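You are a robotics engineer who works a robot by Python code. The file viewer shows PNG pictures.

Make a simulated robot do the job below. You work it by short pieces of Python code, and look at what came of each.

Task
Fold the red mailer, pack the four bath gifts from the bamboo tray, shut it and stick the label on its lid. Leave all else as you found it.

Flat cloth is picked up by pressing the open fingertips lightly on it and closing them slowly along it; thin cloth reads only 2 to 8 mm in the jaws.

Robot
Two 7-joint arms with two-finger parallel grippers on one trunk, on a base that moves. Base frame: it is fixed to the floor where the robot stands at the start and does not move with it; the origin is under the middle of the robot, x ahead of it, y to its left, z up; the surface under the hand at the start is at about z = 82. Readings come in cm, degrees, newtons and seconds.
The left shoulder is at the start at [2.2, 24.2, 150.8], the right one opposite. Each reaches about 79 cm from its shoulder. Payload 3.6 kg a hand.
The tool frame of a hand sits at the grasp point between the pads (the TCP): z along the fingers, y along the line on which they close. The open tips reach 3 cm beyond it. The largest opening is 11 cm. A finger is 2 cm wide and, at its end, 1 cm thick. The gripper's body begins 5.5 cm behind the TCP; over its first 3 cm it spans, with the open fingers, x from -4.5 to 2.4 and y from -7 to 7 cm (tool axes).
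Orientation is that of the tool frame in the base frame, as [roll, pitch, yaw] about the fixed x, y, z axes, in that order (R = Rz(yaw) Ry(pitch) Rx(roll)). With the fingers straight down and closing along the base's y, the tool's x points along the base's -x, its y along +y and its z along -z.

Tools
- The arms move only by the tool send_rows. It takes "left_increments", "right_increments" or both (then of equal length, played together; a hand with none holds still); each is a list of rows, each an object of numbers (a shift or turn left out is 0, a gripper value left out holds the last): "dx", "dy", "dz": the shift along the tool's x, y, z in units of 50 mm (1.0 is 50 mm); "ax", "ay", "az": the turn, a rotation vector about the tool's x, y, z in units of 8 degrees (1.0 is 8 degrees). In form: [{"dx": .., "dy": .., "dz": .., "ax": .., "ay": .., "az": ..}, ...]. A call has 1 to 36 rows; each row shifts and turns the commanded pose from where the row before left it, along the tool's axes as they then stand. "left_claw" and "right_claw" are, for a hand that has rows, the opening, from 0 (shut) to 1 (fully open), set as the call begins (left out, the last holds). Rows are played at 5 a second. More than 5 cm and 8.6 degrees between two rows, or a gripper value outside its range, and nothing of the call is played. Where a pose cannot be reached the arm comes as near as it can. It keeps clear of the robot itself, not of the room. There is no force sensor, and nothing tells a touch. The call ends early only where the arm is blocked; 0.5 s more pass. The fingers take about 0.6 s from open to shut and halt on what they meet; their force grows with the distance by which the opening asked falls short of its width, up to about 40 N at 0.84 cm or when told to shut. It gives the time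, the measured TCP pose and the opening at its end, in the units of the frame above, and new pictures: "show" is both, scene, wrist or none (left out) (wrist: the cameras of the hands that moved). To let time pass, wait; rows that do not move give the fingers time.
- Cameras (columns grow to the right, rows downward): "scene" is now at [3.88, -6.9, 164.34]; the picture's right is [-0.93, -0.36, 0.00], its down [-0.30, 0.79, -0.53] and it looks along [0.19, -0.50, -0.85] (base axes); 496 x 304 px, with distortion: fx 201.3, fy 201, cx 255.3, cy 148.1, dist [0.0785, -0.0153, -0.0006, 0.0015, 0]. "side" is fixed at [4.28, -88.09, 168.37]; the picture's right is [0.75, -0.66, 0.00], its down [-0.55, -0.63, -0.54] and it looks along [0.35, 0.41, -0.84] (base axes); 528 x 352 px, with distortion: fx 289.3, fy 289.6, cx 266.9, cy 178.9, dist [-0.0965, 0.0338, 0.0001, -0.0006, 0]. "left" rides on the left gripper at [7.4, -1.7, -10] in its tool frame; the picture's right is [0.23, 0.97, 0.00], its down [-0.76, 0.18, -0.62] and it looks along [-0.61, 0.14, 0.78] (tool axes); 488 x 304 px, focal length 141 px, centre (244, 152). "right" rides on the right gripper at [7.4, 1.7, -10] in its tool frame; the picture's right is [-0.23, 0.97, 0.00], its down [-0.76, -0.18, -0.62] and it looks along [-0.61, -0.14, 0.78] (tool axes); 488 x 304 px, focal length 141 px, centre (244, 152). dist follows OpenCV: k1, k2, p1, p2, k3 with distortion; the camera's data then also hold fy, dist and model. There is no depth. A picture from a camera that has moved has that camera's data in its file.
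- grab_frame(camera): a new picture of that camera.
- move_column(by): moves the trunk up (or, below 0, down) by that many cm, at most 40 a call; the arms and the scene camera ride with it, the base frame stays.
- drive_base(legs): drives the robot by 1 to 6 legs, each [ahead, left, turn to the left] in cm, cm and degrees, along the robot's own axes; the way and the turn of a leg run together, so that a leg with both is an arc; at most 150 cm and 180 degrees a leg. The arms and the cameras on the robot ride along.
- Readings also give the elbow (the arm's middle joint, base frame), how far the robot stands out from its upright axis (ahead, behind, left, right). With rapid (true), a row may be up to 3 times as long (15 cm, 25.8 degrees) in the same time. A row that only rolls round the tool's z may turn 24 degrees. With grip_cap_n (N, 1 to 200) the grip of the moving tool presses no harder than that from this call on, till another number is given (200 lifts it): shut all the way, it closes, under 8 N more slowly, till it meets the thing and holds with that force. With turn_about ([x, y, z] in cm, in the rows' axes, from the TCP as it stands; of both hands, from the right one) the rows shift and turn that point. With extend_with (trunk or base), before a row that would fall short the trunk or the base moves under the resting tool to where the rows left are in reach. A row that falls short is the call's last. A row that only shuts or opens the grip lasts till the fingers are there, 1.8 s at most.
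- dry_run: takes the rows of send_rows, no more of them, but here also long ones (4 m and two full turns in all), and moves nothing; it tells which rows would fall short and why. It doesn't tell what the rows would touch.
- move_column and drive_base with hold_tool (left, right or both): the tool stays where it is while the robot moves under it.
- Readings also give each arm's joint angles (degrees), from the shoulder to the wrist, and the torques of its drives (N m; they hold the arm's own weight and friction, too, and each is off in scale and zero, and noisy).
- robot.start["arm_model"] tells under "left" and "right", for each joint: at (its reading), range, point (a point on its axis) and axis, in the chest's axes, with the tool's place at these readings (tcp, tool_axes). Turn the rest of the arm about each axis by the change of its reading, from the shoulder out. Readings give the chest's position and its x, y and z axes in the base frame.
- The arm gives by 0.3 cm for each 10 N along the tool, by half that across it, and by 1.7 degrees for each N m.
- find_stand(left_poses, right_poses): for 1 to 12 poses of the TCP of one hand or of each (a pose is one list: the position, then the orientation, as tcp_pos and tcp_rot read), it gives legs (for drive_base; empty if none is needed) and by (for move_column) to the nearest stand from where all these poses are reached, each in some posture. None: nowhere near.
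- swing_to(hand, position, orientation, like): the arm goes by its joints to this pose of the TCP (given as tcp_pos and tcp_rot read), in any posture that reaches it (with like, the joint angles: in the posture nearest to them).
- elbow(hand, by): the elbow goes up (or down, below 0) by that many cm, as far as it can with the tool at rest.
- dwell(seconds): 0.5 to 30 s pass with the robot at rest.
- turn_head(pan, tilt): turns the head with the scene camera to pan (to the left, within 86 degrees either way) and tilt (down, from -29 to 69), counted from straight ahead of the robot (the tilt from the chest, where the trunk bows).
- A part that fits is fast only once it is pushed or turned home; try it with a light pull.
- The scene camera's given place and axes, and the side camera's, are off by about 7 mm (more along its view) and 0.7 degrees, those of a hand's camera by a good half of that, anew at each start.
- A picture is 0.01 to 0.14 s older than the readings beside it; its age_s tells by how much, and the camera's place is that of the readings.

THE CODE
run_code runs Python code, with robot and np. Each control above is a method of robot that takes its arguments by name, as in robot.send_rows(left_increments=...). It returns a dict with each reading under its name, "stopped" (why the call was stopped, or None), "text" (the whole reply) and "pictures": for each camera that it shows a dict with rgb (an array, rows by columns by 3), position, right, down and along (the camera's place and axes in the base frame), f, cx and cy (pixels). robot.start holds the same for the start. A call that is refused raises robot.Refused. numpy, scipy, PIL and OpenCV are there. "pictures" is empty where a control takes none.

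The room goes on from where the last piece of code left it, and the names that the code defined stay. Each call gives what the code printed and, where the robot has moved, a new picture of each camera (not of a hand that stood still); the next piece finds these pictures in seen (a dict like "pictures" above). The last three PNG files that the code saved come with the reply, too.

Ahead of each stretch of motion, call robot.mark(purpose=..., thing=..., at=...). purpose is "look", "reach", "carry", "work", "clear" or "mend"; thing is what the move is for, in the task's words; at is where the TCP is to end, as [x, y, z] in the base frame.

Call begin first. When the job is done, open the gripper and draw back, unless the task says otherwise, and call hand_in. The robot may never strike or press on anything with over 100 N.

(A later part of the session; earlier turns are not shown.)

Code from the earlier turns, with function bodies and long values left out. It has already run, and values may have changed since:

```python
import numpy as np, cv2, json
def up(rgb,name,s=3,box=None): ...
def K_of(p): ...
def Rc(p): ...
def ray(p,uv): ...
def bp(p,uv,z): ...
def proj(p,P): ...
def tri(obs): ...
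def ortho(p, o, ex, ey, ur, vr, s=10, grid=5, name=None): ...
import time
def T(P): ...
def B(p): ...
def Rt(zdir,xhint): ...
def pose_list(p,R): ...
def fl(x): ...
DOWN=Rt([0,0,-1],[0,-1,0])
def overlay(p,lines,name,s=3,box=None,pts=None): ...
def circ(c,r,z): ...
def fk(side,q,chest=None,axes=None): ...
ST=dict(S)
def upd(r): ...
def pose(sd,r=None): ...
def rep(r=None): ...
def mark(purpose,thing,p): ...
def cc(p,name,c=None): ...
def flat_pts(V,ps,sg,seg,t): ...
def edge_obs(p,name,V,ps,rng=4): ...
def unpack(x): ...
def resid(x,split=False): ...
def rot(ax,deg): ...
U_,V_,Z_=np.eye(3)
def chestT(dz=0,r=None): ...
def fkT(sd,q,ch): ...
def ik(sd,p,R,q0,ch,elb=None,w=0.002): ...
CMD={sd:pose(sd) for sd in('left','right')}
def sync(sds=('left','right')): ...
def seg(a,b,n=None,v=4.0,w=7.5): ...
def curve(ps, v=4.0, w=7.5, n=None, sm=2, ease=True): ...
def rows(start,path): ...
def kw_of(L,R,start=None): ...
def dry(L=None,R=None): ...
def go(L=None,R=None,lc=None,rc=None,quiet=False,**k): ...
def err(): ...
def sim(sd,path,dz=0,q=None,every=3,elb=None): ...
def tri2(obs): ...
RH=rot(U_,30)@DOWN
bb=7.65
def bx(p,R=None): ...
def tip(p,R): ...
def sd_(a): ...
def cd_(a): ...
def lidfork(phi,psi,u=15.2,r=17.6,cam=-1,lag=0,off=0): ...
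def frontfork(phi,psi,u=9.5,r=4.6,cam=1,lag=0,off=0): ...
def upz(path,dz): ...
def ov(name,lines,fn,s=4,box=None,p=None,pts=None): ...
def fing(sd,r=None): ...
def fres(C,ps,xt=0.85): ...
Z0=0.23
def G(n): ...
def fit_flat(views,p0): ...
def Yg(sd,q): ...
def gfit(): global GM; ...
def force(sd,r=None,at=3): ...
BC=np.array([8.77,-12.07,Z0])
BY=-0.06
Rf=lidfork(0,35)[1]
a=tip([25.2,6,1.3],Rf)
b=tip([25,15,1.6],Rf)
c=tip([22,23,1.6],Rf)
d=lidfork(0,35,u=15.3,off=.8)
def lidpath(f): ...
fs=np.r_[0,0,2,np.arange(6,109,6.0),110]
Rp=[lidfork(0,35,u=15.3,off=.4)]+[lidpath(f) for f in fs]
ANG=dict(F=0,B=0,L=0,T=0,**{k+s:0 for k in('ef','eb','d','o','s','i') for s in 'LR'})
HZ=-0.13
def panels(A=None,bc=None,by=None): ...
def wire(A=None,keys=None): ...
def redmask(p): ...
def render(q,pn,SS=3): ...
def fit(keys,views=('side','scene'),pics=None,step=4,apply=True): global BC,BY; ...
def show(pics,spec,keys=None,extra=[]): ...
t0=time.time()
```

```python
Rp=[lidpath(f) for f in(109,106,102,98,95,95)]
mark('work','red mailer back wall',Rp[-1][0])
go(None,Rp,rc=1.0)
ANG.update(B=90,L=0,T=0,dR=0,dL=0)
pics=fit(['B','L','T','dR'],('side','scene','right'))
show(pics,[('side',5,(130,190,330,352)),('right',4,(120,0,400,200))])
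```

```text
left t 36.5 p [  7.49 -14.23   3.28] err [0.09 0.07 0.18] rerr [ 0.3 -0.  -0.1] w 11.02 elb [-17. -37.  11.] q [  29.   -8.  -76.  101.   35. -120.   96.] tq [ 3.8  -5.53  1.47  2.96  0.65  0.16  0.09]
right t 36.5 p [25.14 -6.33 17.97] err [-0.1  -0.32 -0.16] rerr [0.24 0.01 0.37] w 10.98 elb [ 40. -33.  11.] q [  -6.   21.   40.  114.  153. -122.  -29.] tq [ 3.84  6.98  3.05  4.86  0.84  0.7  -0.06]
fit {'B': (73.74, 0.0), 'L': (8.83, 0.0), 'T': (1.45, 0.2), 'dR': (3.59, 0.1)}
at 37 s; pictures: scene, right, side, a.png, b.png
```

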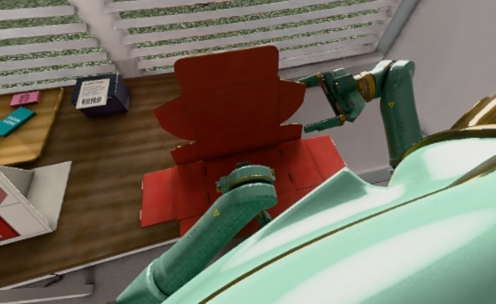

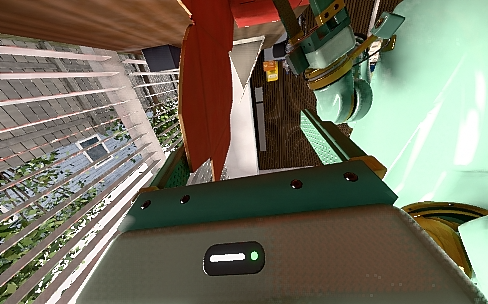

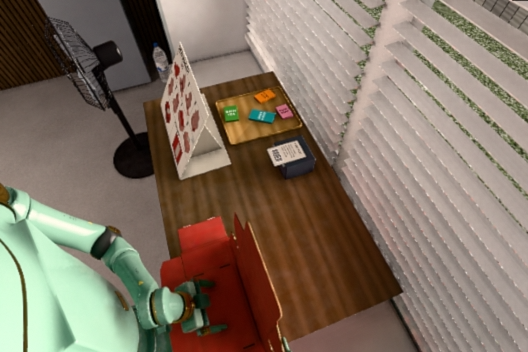

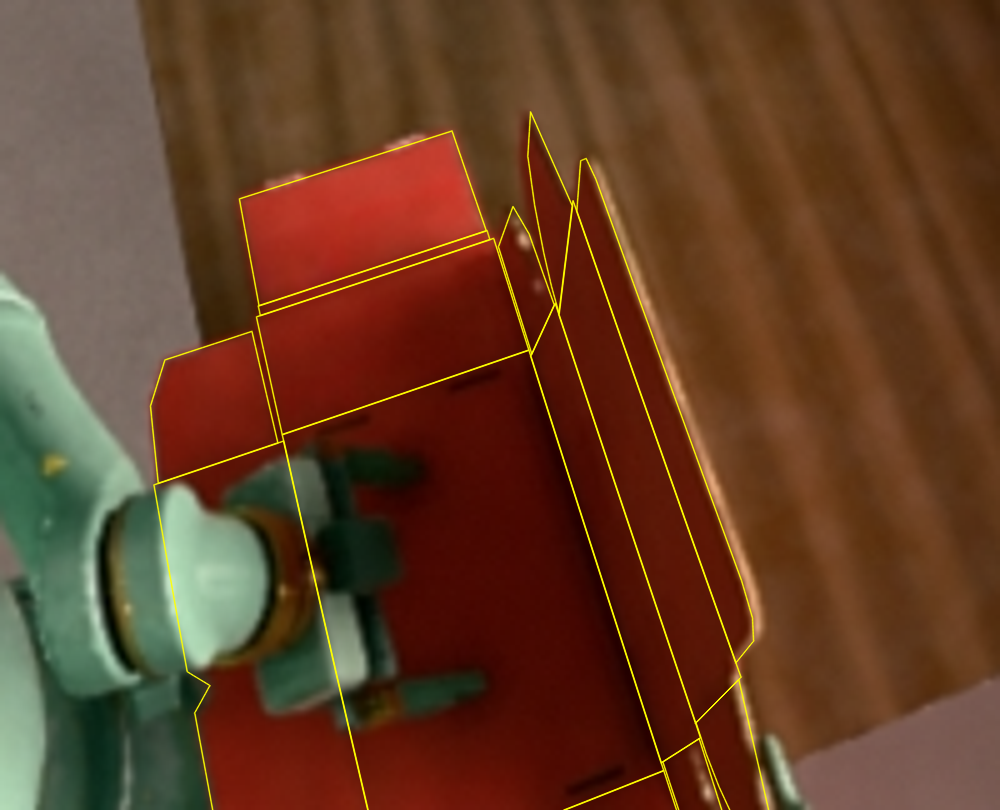

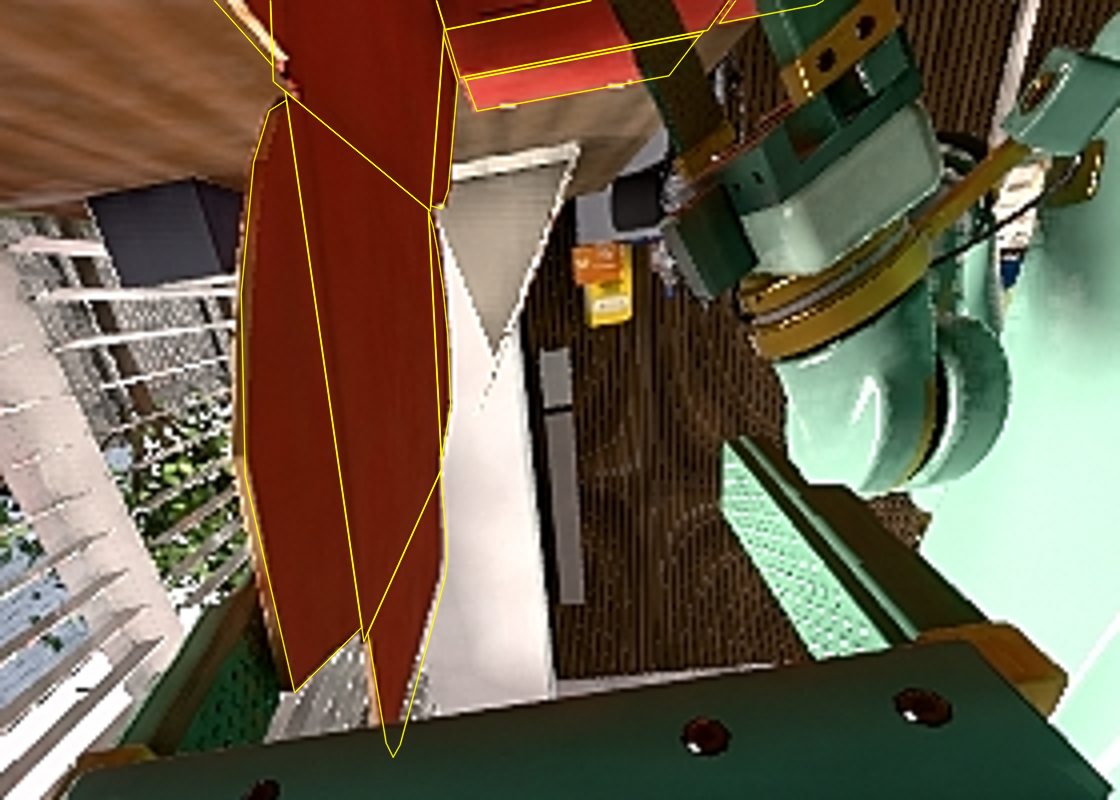

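```python
Rp=[lidpath(f) for f in(92,87,82,77,72,70)]
mark('work','red mailer back wall',Rp[-1][0])
if dry(None,Rp):
    go(None,Rp)
    ANG.update(B=58,L=5,T=0,dR=0,dL=0)
    pics=fit(['B','L','T','dR'],('side','scene','right'))
    show(pics,[('side',5,(130,190,330,352)),('right',4,(120,0,400,200))])
```

```text
dry: every row is in reach
left t 38.1 p [  7.49 -14.23   3.28] err [0.09 0.07 0.18] rerr [ 0.3 -0.  -0.1] w 11.02 elb [-17. -38.  11.] q [  29.   -8.  -76.  101.   35. -120.   96.] tq [ 4.41 -5.39  1.29  2.57  0.7   0.43  0.01]
right t 38.1 p [25.33  1.28 16.6 ] err [ 0.05 -0.27  0.01] rerr [ 0.24 -0.31  0.09] w 10.97 elb [ 41. -27.  12.] q [   5.   28.   30.   92.  156. -115.  -18.] tq [5.95 8.48 3.72 5.34 1.01 0.79 0.01]
fit {'B': (51.72, 0.0), 'L': (4.36, 0.1), 'T': (-0.45, 0.3), 'dR': (2.54, 0.1)}
at 38 s; pictures: scene, right, side, a.png, b.png
```

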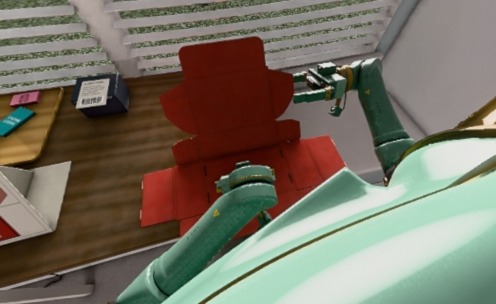

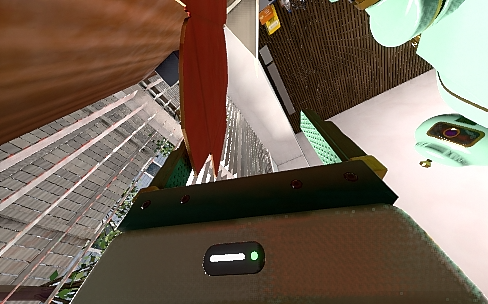

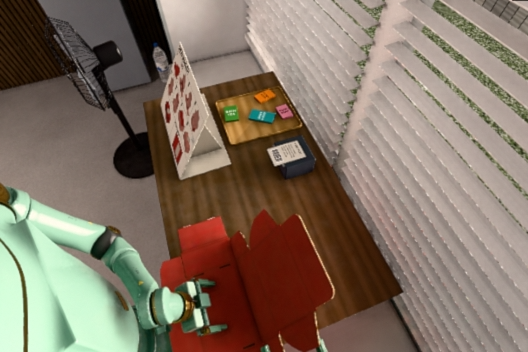

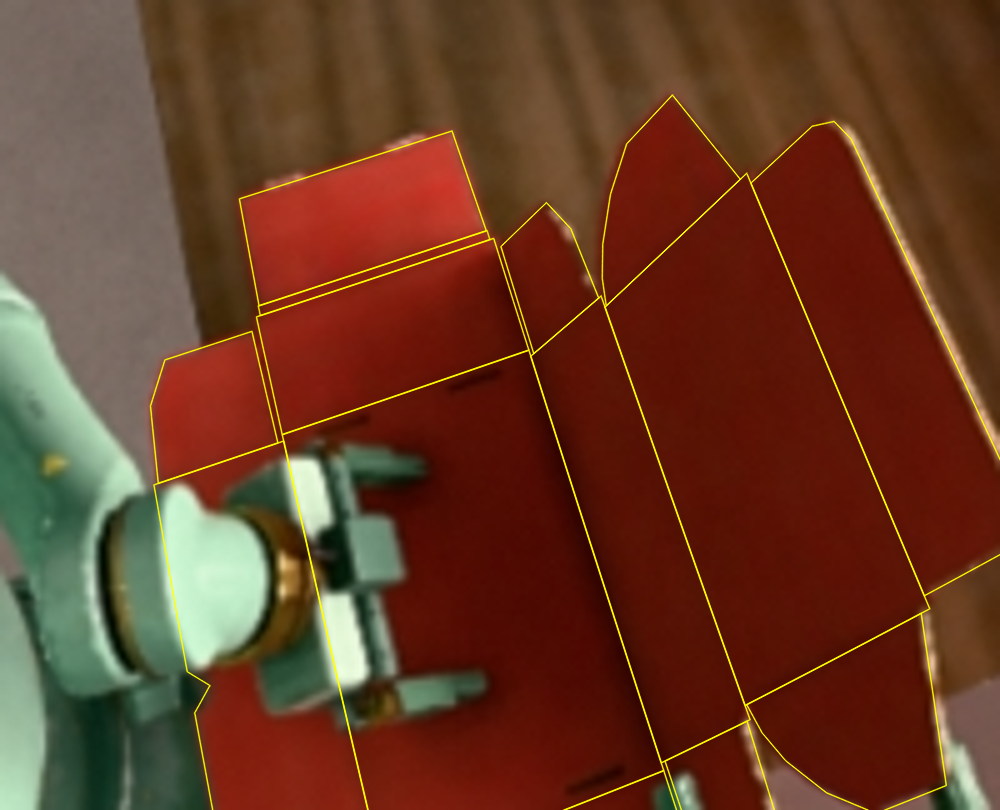

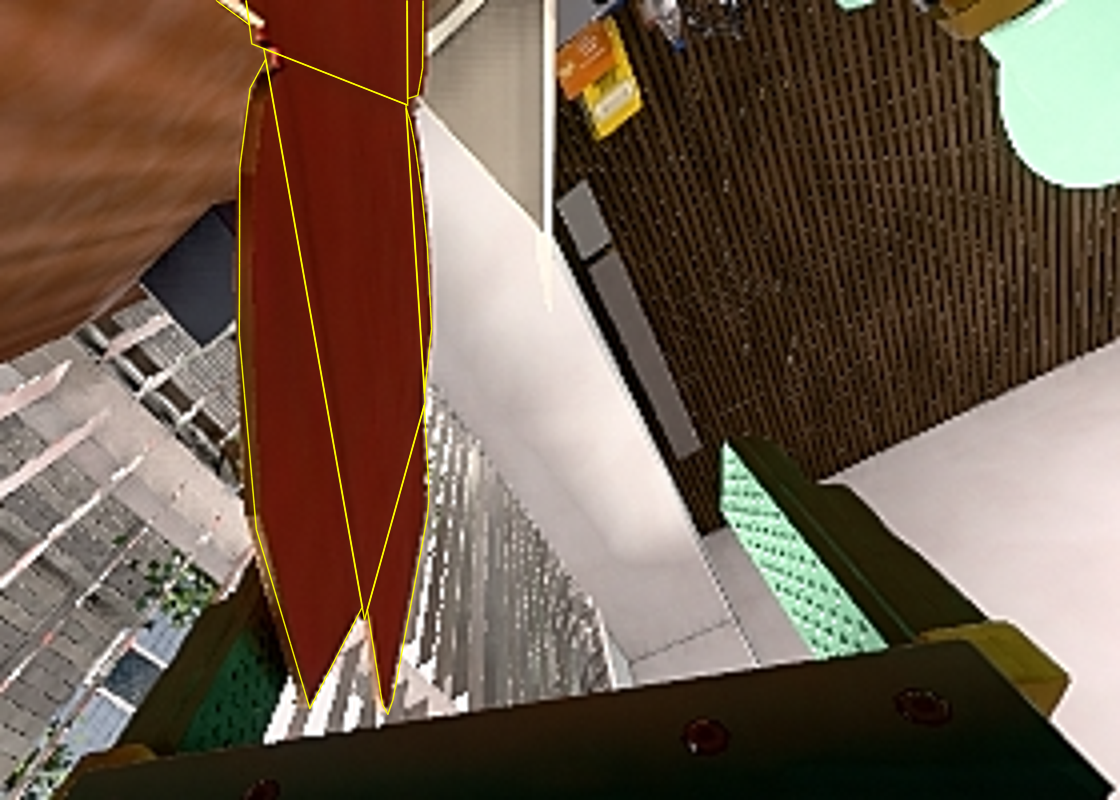

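```python
Rp=[lidpath(f) for f in(67,62,57,52,48,46)]
mark('look','red mailer back wall',Rp[-1][0])
if dry(None,Rp):
    go(None,Rp)
    ANG.update(B=40,L=2,T=0,dR=0,dL=0)
    pics=fit(['B','L','T','dR'],('side','scene','right'))
    show(pics,[('side',5,(130,190,380,352)),('right',4,(120,0,400,200))])
```

```text
dry: every row is in reach
left t 39.7 p [  7.49 -14.23   3.28] err [0.09 0.07 0.18] rerr [ 0.3 -0.  -0.1] w 11.02 elb [-17. -37.  11.] q [  29.   -8.  -76.  101.   35. -120.   96.] tq [ 4.4  -5.46  1.36  2.7   0.65  0.43  0.01]
right t 39.7 p [25.2   7.16 12.24] err [-0.01 -0.16 -0.06] rerr [0.28 0.18 0.13] w 10.97 elb [ 38. -24.  12.] q [  12.   26.   25.   73.  156. -109.  -11.] tq [8.16 9.42 3.14 5.18 0.89 0.46 0.  ]
fit {'B': (36.29, 0.0), 'L': (2.62, 0.1), 'T': (-3.28, 0.3), 'dR': (2.23, 0.1)}
at 40 s; pictures: scene, right, side, a.png, b.png
```

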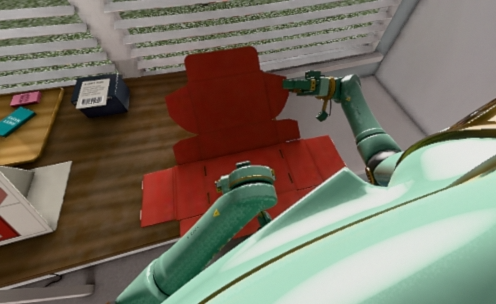

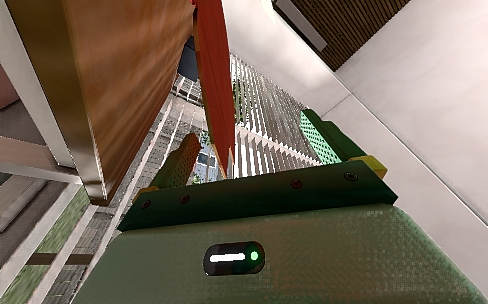

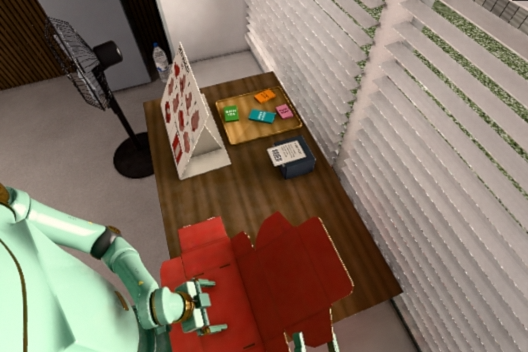

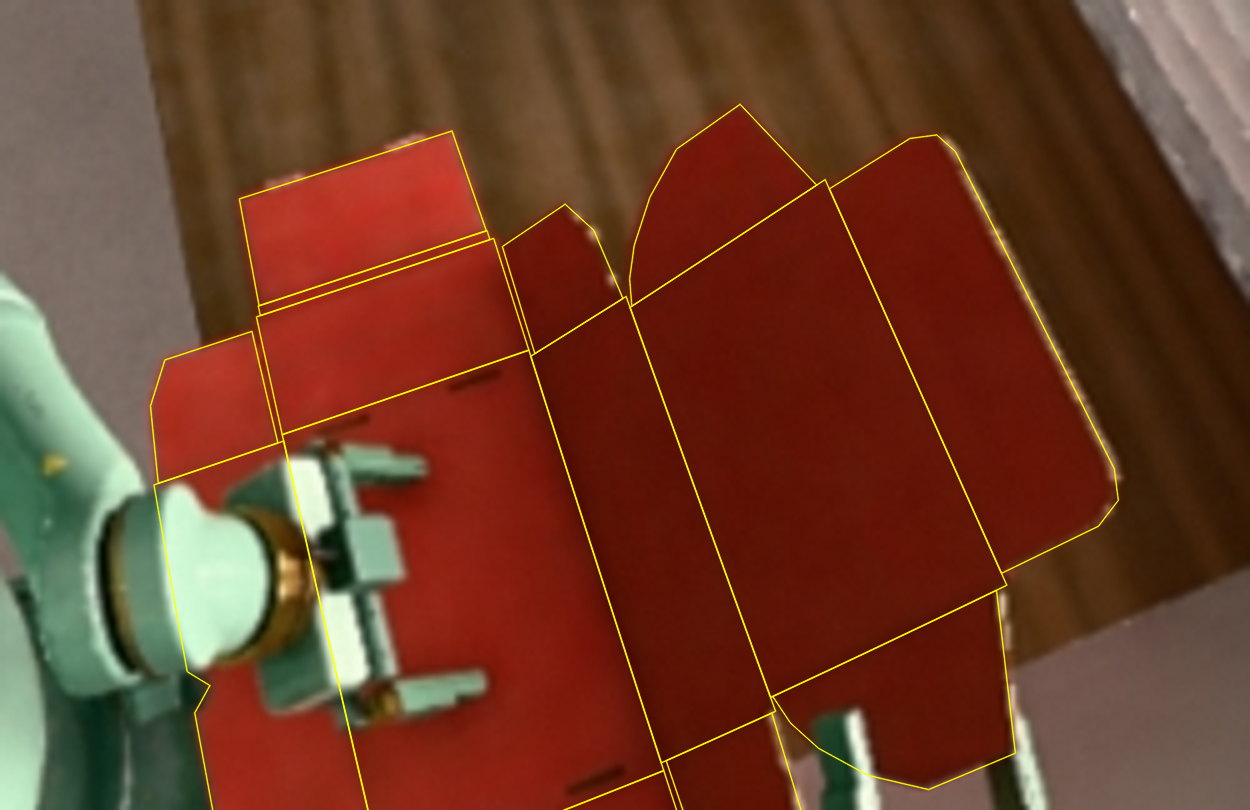

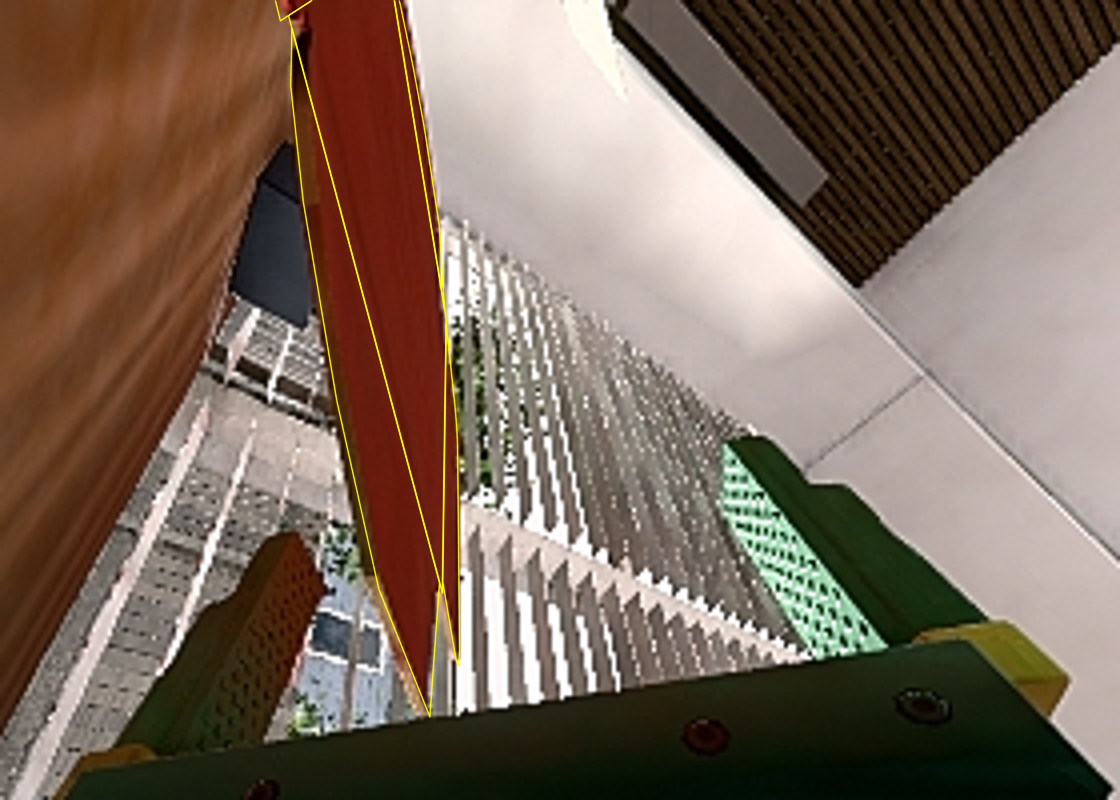

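```python
a0=G('right')['rgb'].astype(float)
upd(robot.dwell(seconds=4)); print(ST['time_s'])
pics=fit(['B','L','T','dR'],('side','scene','right'))
up(np.clip(128+3*(pics['right']['rgb']-a0),0,255),'a.png',2)
```

```text
43.7
fit {'B': (36.42, 0.0), 'L': (2.35, 0.1), 'T': (-3.0, 0.3), 'dR': (2.16, 0.1)}
at 44 s; pictures: scene, side, a.png
```

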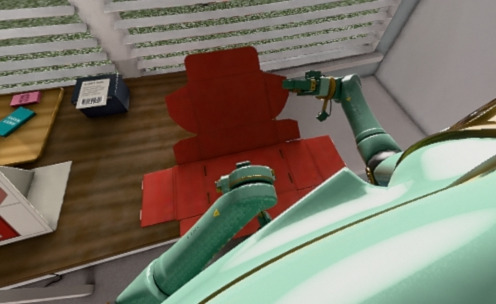

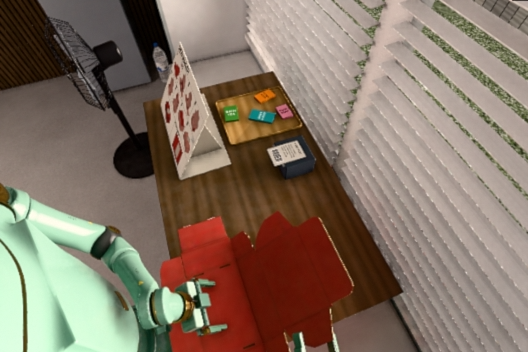

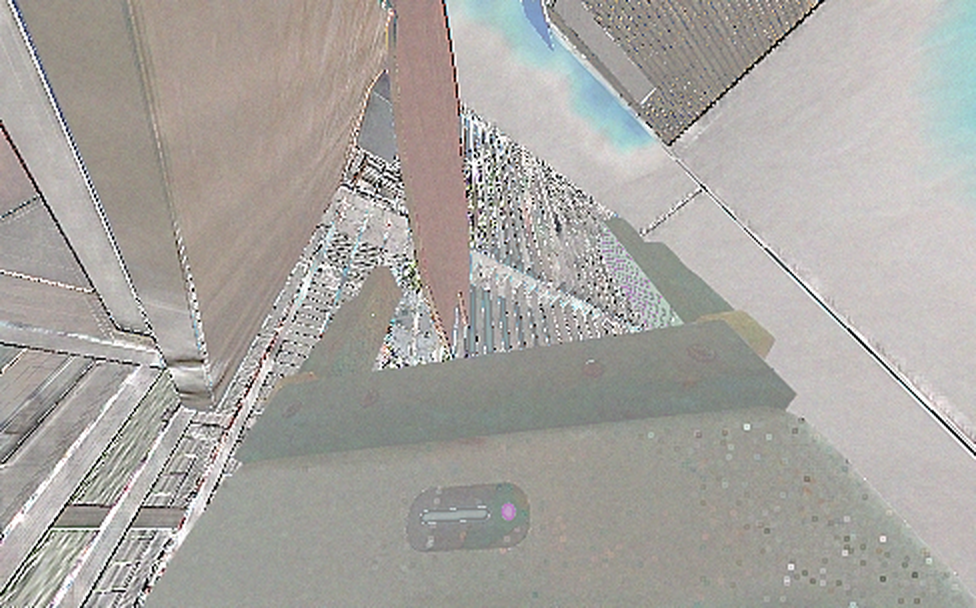

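```python
def RR(psi,th,roll=0,sg=1):
    # sg=1: right hand pointing to -u; yaw psi toward +v, pitch th down; roll 0: camera to the near side, 90: camera up
    d=np.array([-sg*cd_(psi)*cd_(th),sd_(psi)*cd_(th),-sd_(th)]); x=np.array([-sg*sd_(psi),-cd_(psi),0])
    R=Rt(d,x); upv=R[:,1]*np.sign(R[2,1]+1e-9) if th<89 else R[:,1]*sg
    return Rt(d,cd_(roll)*x+sd_(roll)*upv)
def touch(pt,n,R,gap=0.0,hw=1.0):
    n=np.array(n,float); return tip(np.array(pt,float)+n*(0.13+gap+abs(n@R[:,0])+hw*abs(n@R[:,1])),R)
def frontpush(f,u=9.0,r=5.3,gap=0):
    R=RR(np.interp(f,[0,45,90,140,170],[45,36,25,15,12]),np.interp(f,[0,20,45,90,140,170],[0,2,12,25,40,46]))
    return touch([u,-bb-r*cd_(f),HZ+r*sd_(f)],[0,-sd_(f),-cd_(f)],R,gap)
p0=CMD['right']; w1=(p0[0]-7*p0[1][:,2],p0[1])
w2=tip([24,2,11],RR(20,0,-10)); w3=tip([17,-19,9],RR(40,0)); w4=tip([13.5,-19,-1.9],RR(45,0)); w5=frontpush(0,gap=.9)
Rp=curve([p0,w1,w2,w3,w4,w5],v=4.2,w=8)
RH2=rot(U_,8)@DOWN
Lh=bx([-3,4.0,2.97+.14-.3],RH2); Lp=curve([CMD['left'],(CMD['left'][0]+[0,0,2.5],RH),(Lh[0]+[0,0,2.2],RH2),(Lh[0]+[0,0,.9],RH2)],v=2,w=4)+seg((Lh[0]+[0,0,.9],RH2),Lh,2)
print(len(Rp),len(Lp))
Fp=[frontpush(f) for f in np.r_[0:141:10]]
dry(Lp,Rp); dry(None,Rp[2::3]+Fp)
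q=sim('right',Rp+Fp,every=4)
```

```text
16 10
dry: every row is in reach
dry: every row is in reach
0 [27.2  7.  12. ] q [  12.   28.   26.   70.  159. -112.  -11.] e 0.00 elb [ 39. -24.  13.] wr [46.  4.  9.]
4 [34.3 -5.9 11.2] q [ -21.   25.   41.   94.  163. -104.    8.] e 0.00 elb [ 44. -39.  14.] wr [ 52. -12.  10.]
8 [ 31.8 -22.2  10.2] q [-48.  -1.  46. 116. 160. -99.  10.] e 0.00 elb [ 36. -56.  20.] wr [ 48. -32.  10.]
12 [ 25.7 -33.1   2.3] q [ -53.  -23.   40.  105.  157. -106.   -7.] e 0.00 elb [ 25. -61.  23.] wr [ 40. -46.   2.]
16 [ 19.9 -27.2  -1. ] q [-46. -23.  31. 104. 145. -89. -16.] e 0.00 elb [ 24. -59.  20.] wr [ 33. -41.  -1.]
20 [ 20.1 -26.5   2.9] q [-52. -20.  29. 122. 131. -83.  -2.] e 0.00 elb [ 26. -60.  22.] wr [ 35. -38.   6.]
24 [ 20.2 -23.2   6.2] q [-51. -10.  29. 136. 113. -79.  21.] e 0.00 elb [ 32. -59.  21.] wr [ 36. -31.  13.]
28 [ 20.1 -18.9   7. ] q [-42.   6.  27. 141.  99. -84.  46.] e 0.00 elb [ 38. -53.  17.] wr [ 35. -24.  18.]
30 [ 20.  -17.1   6.4] q [-37.  14.  24. 141.  95. -88.  55.] e 0.00 elb [ 41. -49.  16.] wr [ 34. -21.  19.]
at 44 s; pictures: scene, side
```

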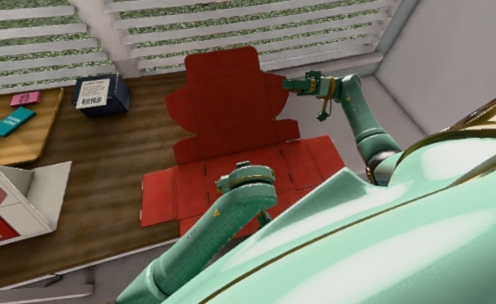

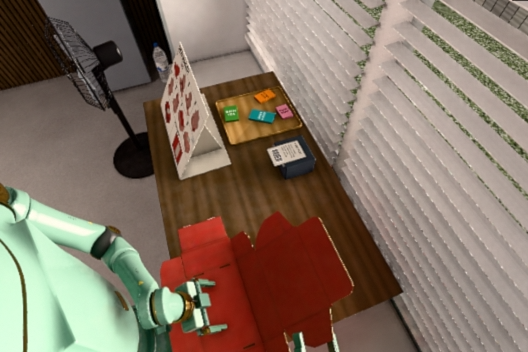

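```python
from matplotlib.path import Path as MPath
```

```text
Traceback (most recent call last):
  File "code34", line 2, in <module>
    from matplotlib.path import Path as MPath
ModuleNotFoundError: No module named 'matplotlib'
at 44 s; pictures: none, as the robot has not moved
```

```python
def samp(poly,d=0.6):
    o=poly[0]; e1=poly[1]-o; e1/=np.linalg.norm(e1); n=np.cross(e1,poly[-1]-o); n/=np.linalg.norm(n); e2=np.cross(n,e1)
    q=np.c_[(poly-o)@e1,(poly-o)@e2].astype(np.float32); lo,hi=q.min(0),q.max(0)
    g=[(a,b) for a in np.arange(lo[0],hi[0],d*1.5) for b in np.arange(lo[1],hi[1],d*1.5) if cv2.pointPolygonTest(q,(float(a),float(b)),False)>0]
    E=np.concatenate([np.linspace(poly[i],poly[(i+1)%len(poly)],int(np.linalg.norm(poly[i]-poly[(i+1)%len(poly)])/d*2)+2) for i in range(len(poly))])
    return np.r_[E,o+np.array(g)@np.array([e1,e2])] if g else E
def sdbox(P,lo,hi):
    lo,hi=np.array(lo),np.array(hi); q=np.abs(P-(lo+hi)/2)-(hi-lo)/2
    return np.linalg.norm(np.maximum(q,0),axis=1)+np.minimum(q.max(1),0)
def handsd(sd,ps,w,P):
    Q=(P-ps[0])@ps[1]; h=w/2; A=Q.copy(); A[:,1]=np.abs(A[:,1]); cy=-1.9 if sd=='left' else 1.9
    rr=np.c_[np.linalg.norm(Q[:,:2],axis=1),np.zeros(len(Q)),Q[:,2]]
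    return dict(fing=np.minimum(sdbox(A,[-1,h,0],[1,h+1,3]),sdbox(A,[-1.1,h,-5.5],[1.1,h+1.5,0])),
      body=np.minimum(sdbox(Q,[-2.4,-max(6.3,h+1.5),-10.5],[2.4,max(6.3,h+1.5),-5.5]),sdbox(Q,[-4.5,-1.9,-10.3],[0,1.9,-5.5])),
      wrist=np.minimum(sdbox(rr,[-4,-1,-15],[4,1,-10.5]),np.linalg.norm(Q-[0,0,-19],axis=1)-5.8),
      cam=np.minimum(np.linalg.norm(Q-[8.3,cy,-11.2],axis=1)-2.2,np.linalg.norm(Q-[5,cy*.6,-12.3],axis=1)-1.5))
def handpts(sd,ps,w):
    h=w/2; cy=-1.9 if sd=='left' else 1.9
    Q=[[a,s*b,c] for a in(-1,1) for s in(1,-1) for b,c in((h,3),(h+1,3),(h+1.5,0),(h+1.5,-3),(h+1.5,-5.5))]+[[a,b,c] for a in(-2.4,2.4) for b in np.linspace(-6.6,6.6,5) for c in(-5.5,-8,-10.5)]+[[-4.5,b,c] for b in(-1.9,1.9) for c in(-5.5,-10.3)]
    sph=np.array([[a,b,c] for a in(-1,0,1) for b in(-1,0,1) for c in(-1,0,1) if(a,b,c)!=(0,0,0)],float); sph/=np.linalg.norm(sph,axis=1,keepdims=True)
    Q=np.r_[Q,sph*2.2+[8.3,cy,-11.2],sph*5.8+[0,0,-19],sph*4+[0,0,-13]]
    return ps[0]+Q@ps[1].T
def env(P):
    return dict(table=sdbox(P,[-83,-23.2,-2.6],[22.9,38.2,-.02]).min(),card=min(sdbox(P,[-80,-15.5,0],[-37,4.5,12]).min(),sdbox(P,[-80,-8.5,12],[-37,1.5,26.5]).min()),disp=sdbox(P,[-37,19,0],[-25,32,9]).min())
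def clr(sd,path,w,Af=None,thr=1.0,other=None,ow=None,skip=()):
    last=None
    for i,ps in enumerate(path):
        A=dict(ANG); A.update(Af(i) if Af else {})
        if A!=last: pts={k:samp(q) for k,q in panels(A).items()}; last=A
        o=[]
        for k,P in pts.items():
            if k in skip: continue
            for part,d in handsd(sd,ps,w,P).items():
                if d.min()-.13<thr: o.append('%s/%s %.1f'%(part,k,d.min()-.13))
        H=handpts(sd,ps,w); o+=['%s %.1f'%(k,v) for k,v in env(H).items() if v<thr]
        os_='left' if sd=='right' else 'right'; op=CMD[os_] if other is None else other[min(i,len(other)-1)]
        d=min(v.min() for v in handsd(os_,op,ST[os_+'_gripper_width'] if ow is None else ow,H).values())
        if d<2.5: o.append('OTHER %.1f'%d)
        if o: print(i,np.round(ps[0],1),', '.join(o))
clr('right',Rp[:3],11); print(); clr('right',Rp[2:],0); print(); clr('left',Lp,11); print()
fs=np.r_[0:141:10]; clr('right',Fp,0,lambda i:dict(F=fs[i]),other=[Lh])
```

```text
12 [ 21.1 -28.8  -1.9] fing/F 0.8, fing/efR 0.8
13 [ 19.9 -27.2  -1.9] fing/F 0.4, fing/efR 0.4

0 [  7.4 -14.3   4. ] fing/base 0.7, table 1.0
7 [ 5.8 -8.1  3.9] fing/base 0.6, table 0.9
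8 [ 5.8 -8.1  3.5] fing/base 0.2, table 0.4
9 [ 5.8 -8.1  3. ] fing/base -0.2, table -0.0

0 [ 19.9 -27.2  -1. ] fing/F -0.5, fing/efR -0.5
1 [ 19.9 -27.2  -0.2] fing/F -0.2, fing/efR -0.2
2 [ 20.  -27.1   0.8] fing/F 0.1, fing/efR 0.1
3 [ 20.1 -26.9   1.8] fing/F 0.1, fing/efR 0.2
4 [ 20.1 -26.5   2.9] fing/F 0.1, fing/efR 0.3
5 [ 20.2 -25.9   3.9] fing/F 0.2, fing/efR 0.4
6 [ 20.2 -25.2   4.8] fing/F 0.3, fing/efR 0.6
7 [ 20.2 -24.3   5.6] fing/F 0.3, fing/efR 0.7
8 [ 20.2 -23.2   6.2] fing/F 0.2, fing/efR 0.9
9 [ 20.2 -22.1   6.7] fing/F 0.1
10 [ 20.2 -20.9   6.9] fing/F 0.0, fing/efR 0.9
11 [ 20.2 -19.9   7. ] fing/F 0.2, fing/efR 1.0
12 [ 20.1 -18.9   7. ] fing/F 0.2
13 [ 20.1 -18.    6.8] fing/F 0.1
14 [ 20.  -17.1   6.4] fing/F 0.0
at 44 s; pictures: none, as the robot has not moved
```

```python
mark('reach','red mailer front wall',Rp[-1][0])
ok=go(Lp[:3],Rp[:3],quiet=True) and go(Lp[3:],Rp[3:],rc=0)
print(force('left'),force('right'))
if ok and force('left')[2]>4:
    Fp=[frontpush(f) for f in np.r_[0,5,np.arange(12,133,10),138,140]]
    mark('work','red mailer front wall',Fp[-1][0]); go(None,Fp); print(force('left'),force('right'))
    ANG['F']=140
    pics={n:G(n) for n in('side','scene','left','right')}
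    show(pics,[('side',5,(130,190,380,352)),('left',3,None),('right',3,None)])
```

```text
left t 48.9 p [ 5.87 -8.24  3.4 ] err [ 0.1  -0.18  0.36] rerr [ 0.2   0.1  -0.03] w 10.98 elb [-16. -29.  17.] q [  47.  -15.  -68.   78.   69. -124.   95.] tq [ 6.85 -4.73  1.89  2.7   0.66  0.26  0.01]
right t 48.9 p [ 19.93 -27.42  -2.12] err [ 0.05 -0.27 -0.19] rerr [0.14 0.   0.26] w 0.0 elb [ 30. -59.  20.] q [-50. -12.  19. 102. 153. -77. -29.] tq [-7.07 -0.61  1.17  3.81  0.5  -0.3   0.05]
[-1.08  2.92  8.83] [-2.67  3.41 -1.3 ]
left t 52.5 p [ 5.92 -8.22  3.3 ] err [ 0.15 -0.16  0.26] rerr [0.2  0.1  0.27] w 11.01 elb [-16. -29.  17.] q [  47.  -15.  -68.   78.   69. -124.   95.] tq [ 6.39 -4.86  1.57  2.31  0.61  0.03 -0.26]
right t 52.5 p [ 19.74 -17.54   6.36] err [-0.25 -0.48 -0.02] rerr [0.1  0.39 0.26] w 0.0 elb [ 51. -44.  23.] q [-47.  36.  17. 141.  87. -58.  54.] tq [-1.41  3.41  4.22  3.21 -0.15  0.7  -0.08]
[-0.32  3.61  9.28] [ 0.26 -3.8   2.94]
at 53 s; pictures: scene, right, left, side, a.png, b.png, c.png
```

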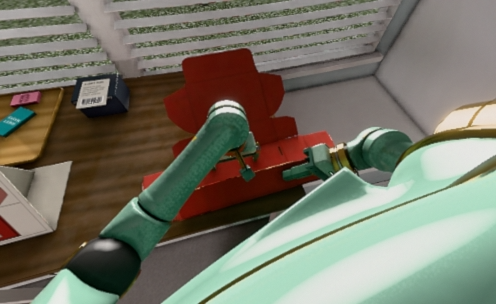

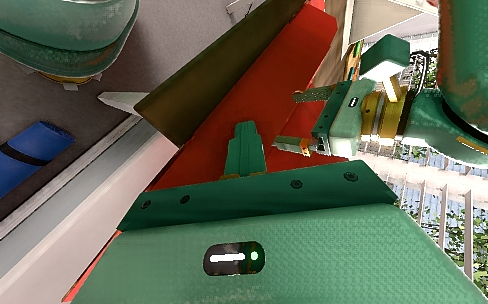

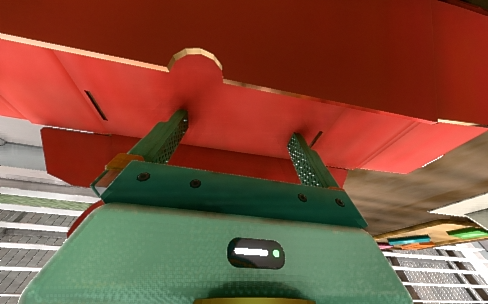

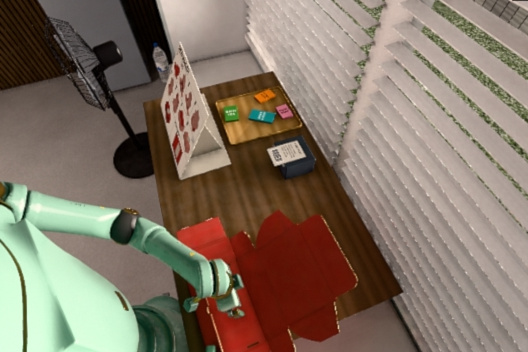

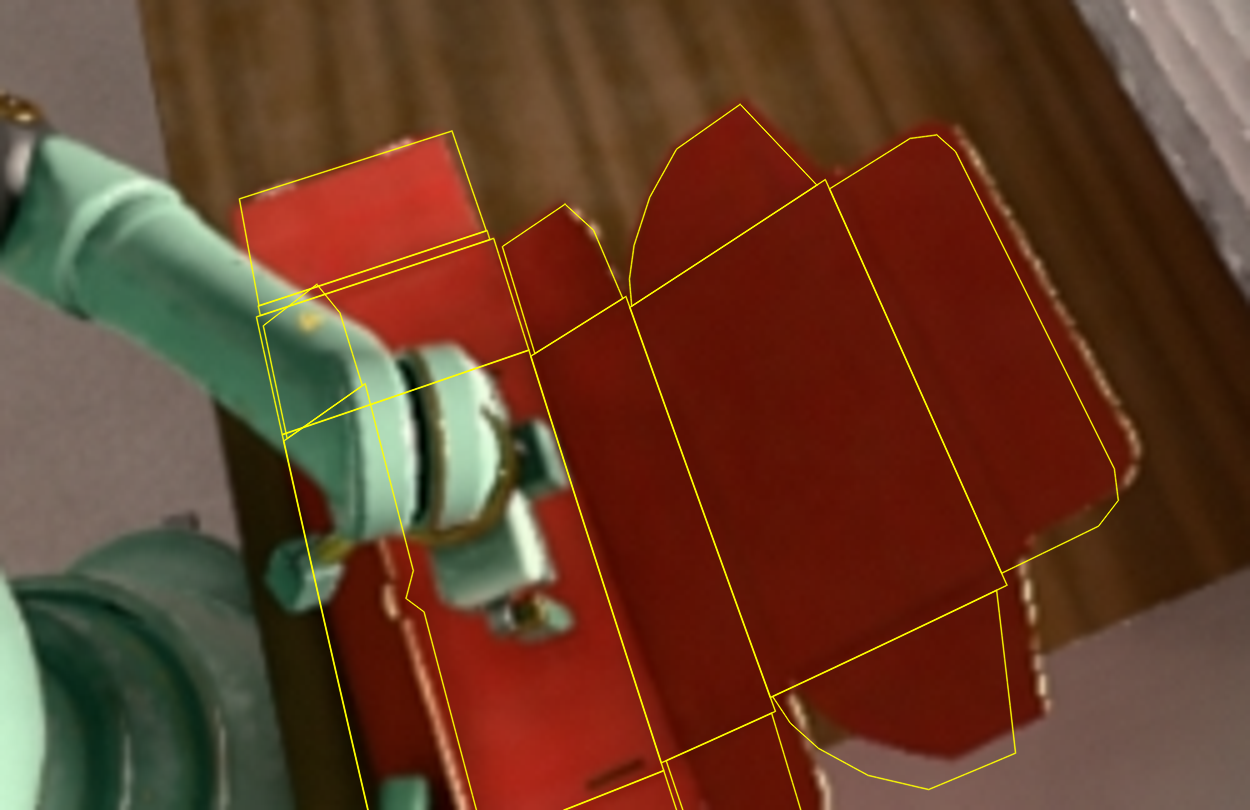

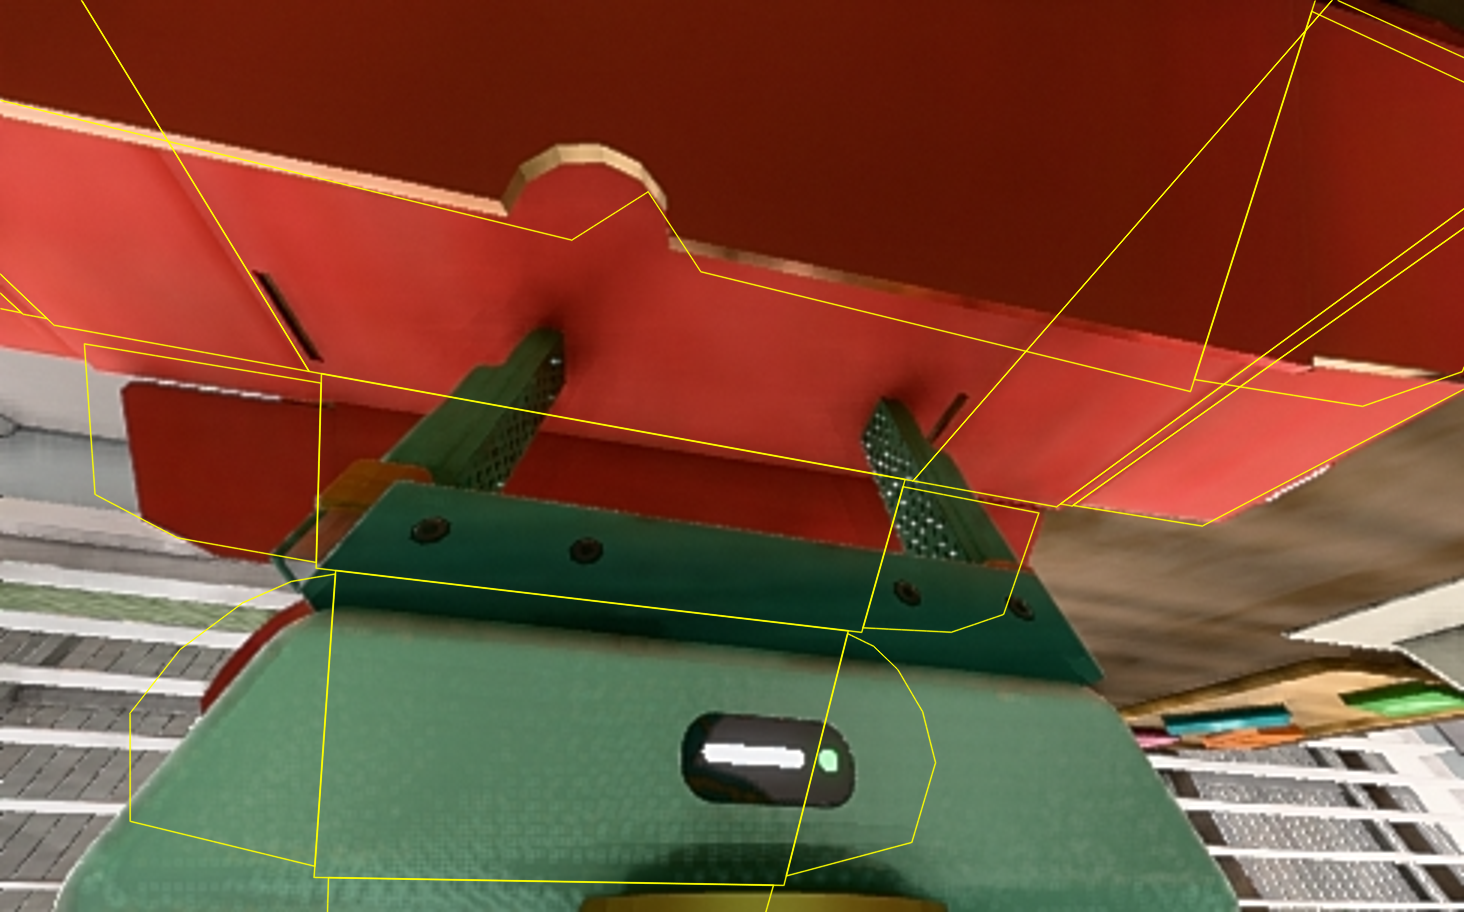

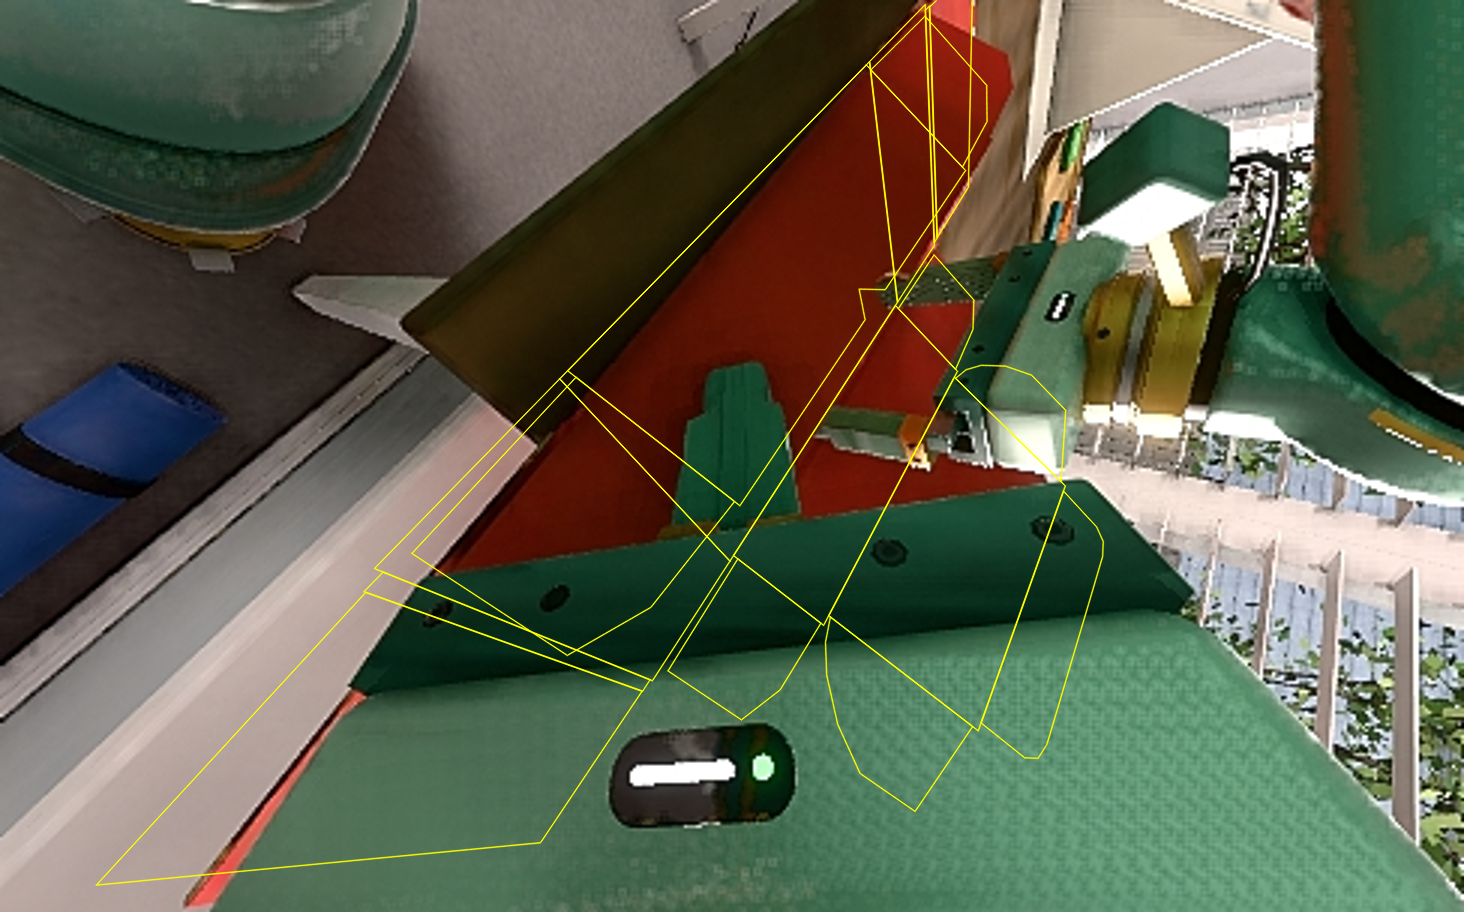

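```python
ANG['F']=125; BY=3; BC[1]+=.6
pics=fit(['u','v','yaw','B','F'],('side','scene','right','left'),pics)
show(pics,[('scene',6,(120,30,380,230)),('left',3,None),('right',3,None)])
```

```text
fit {'u': (9.05, 0.1), 'v': (-11.59, 0.0), 'yaw': (2.88, 0.0), 'B': (32.77, 0.1), 'F': (124.91, 0.5)}
at 53 s; pictures: a.png, b.png, c.png
```

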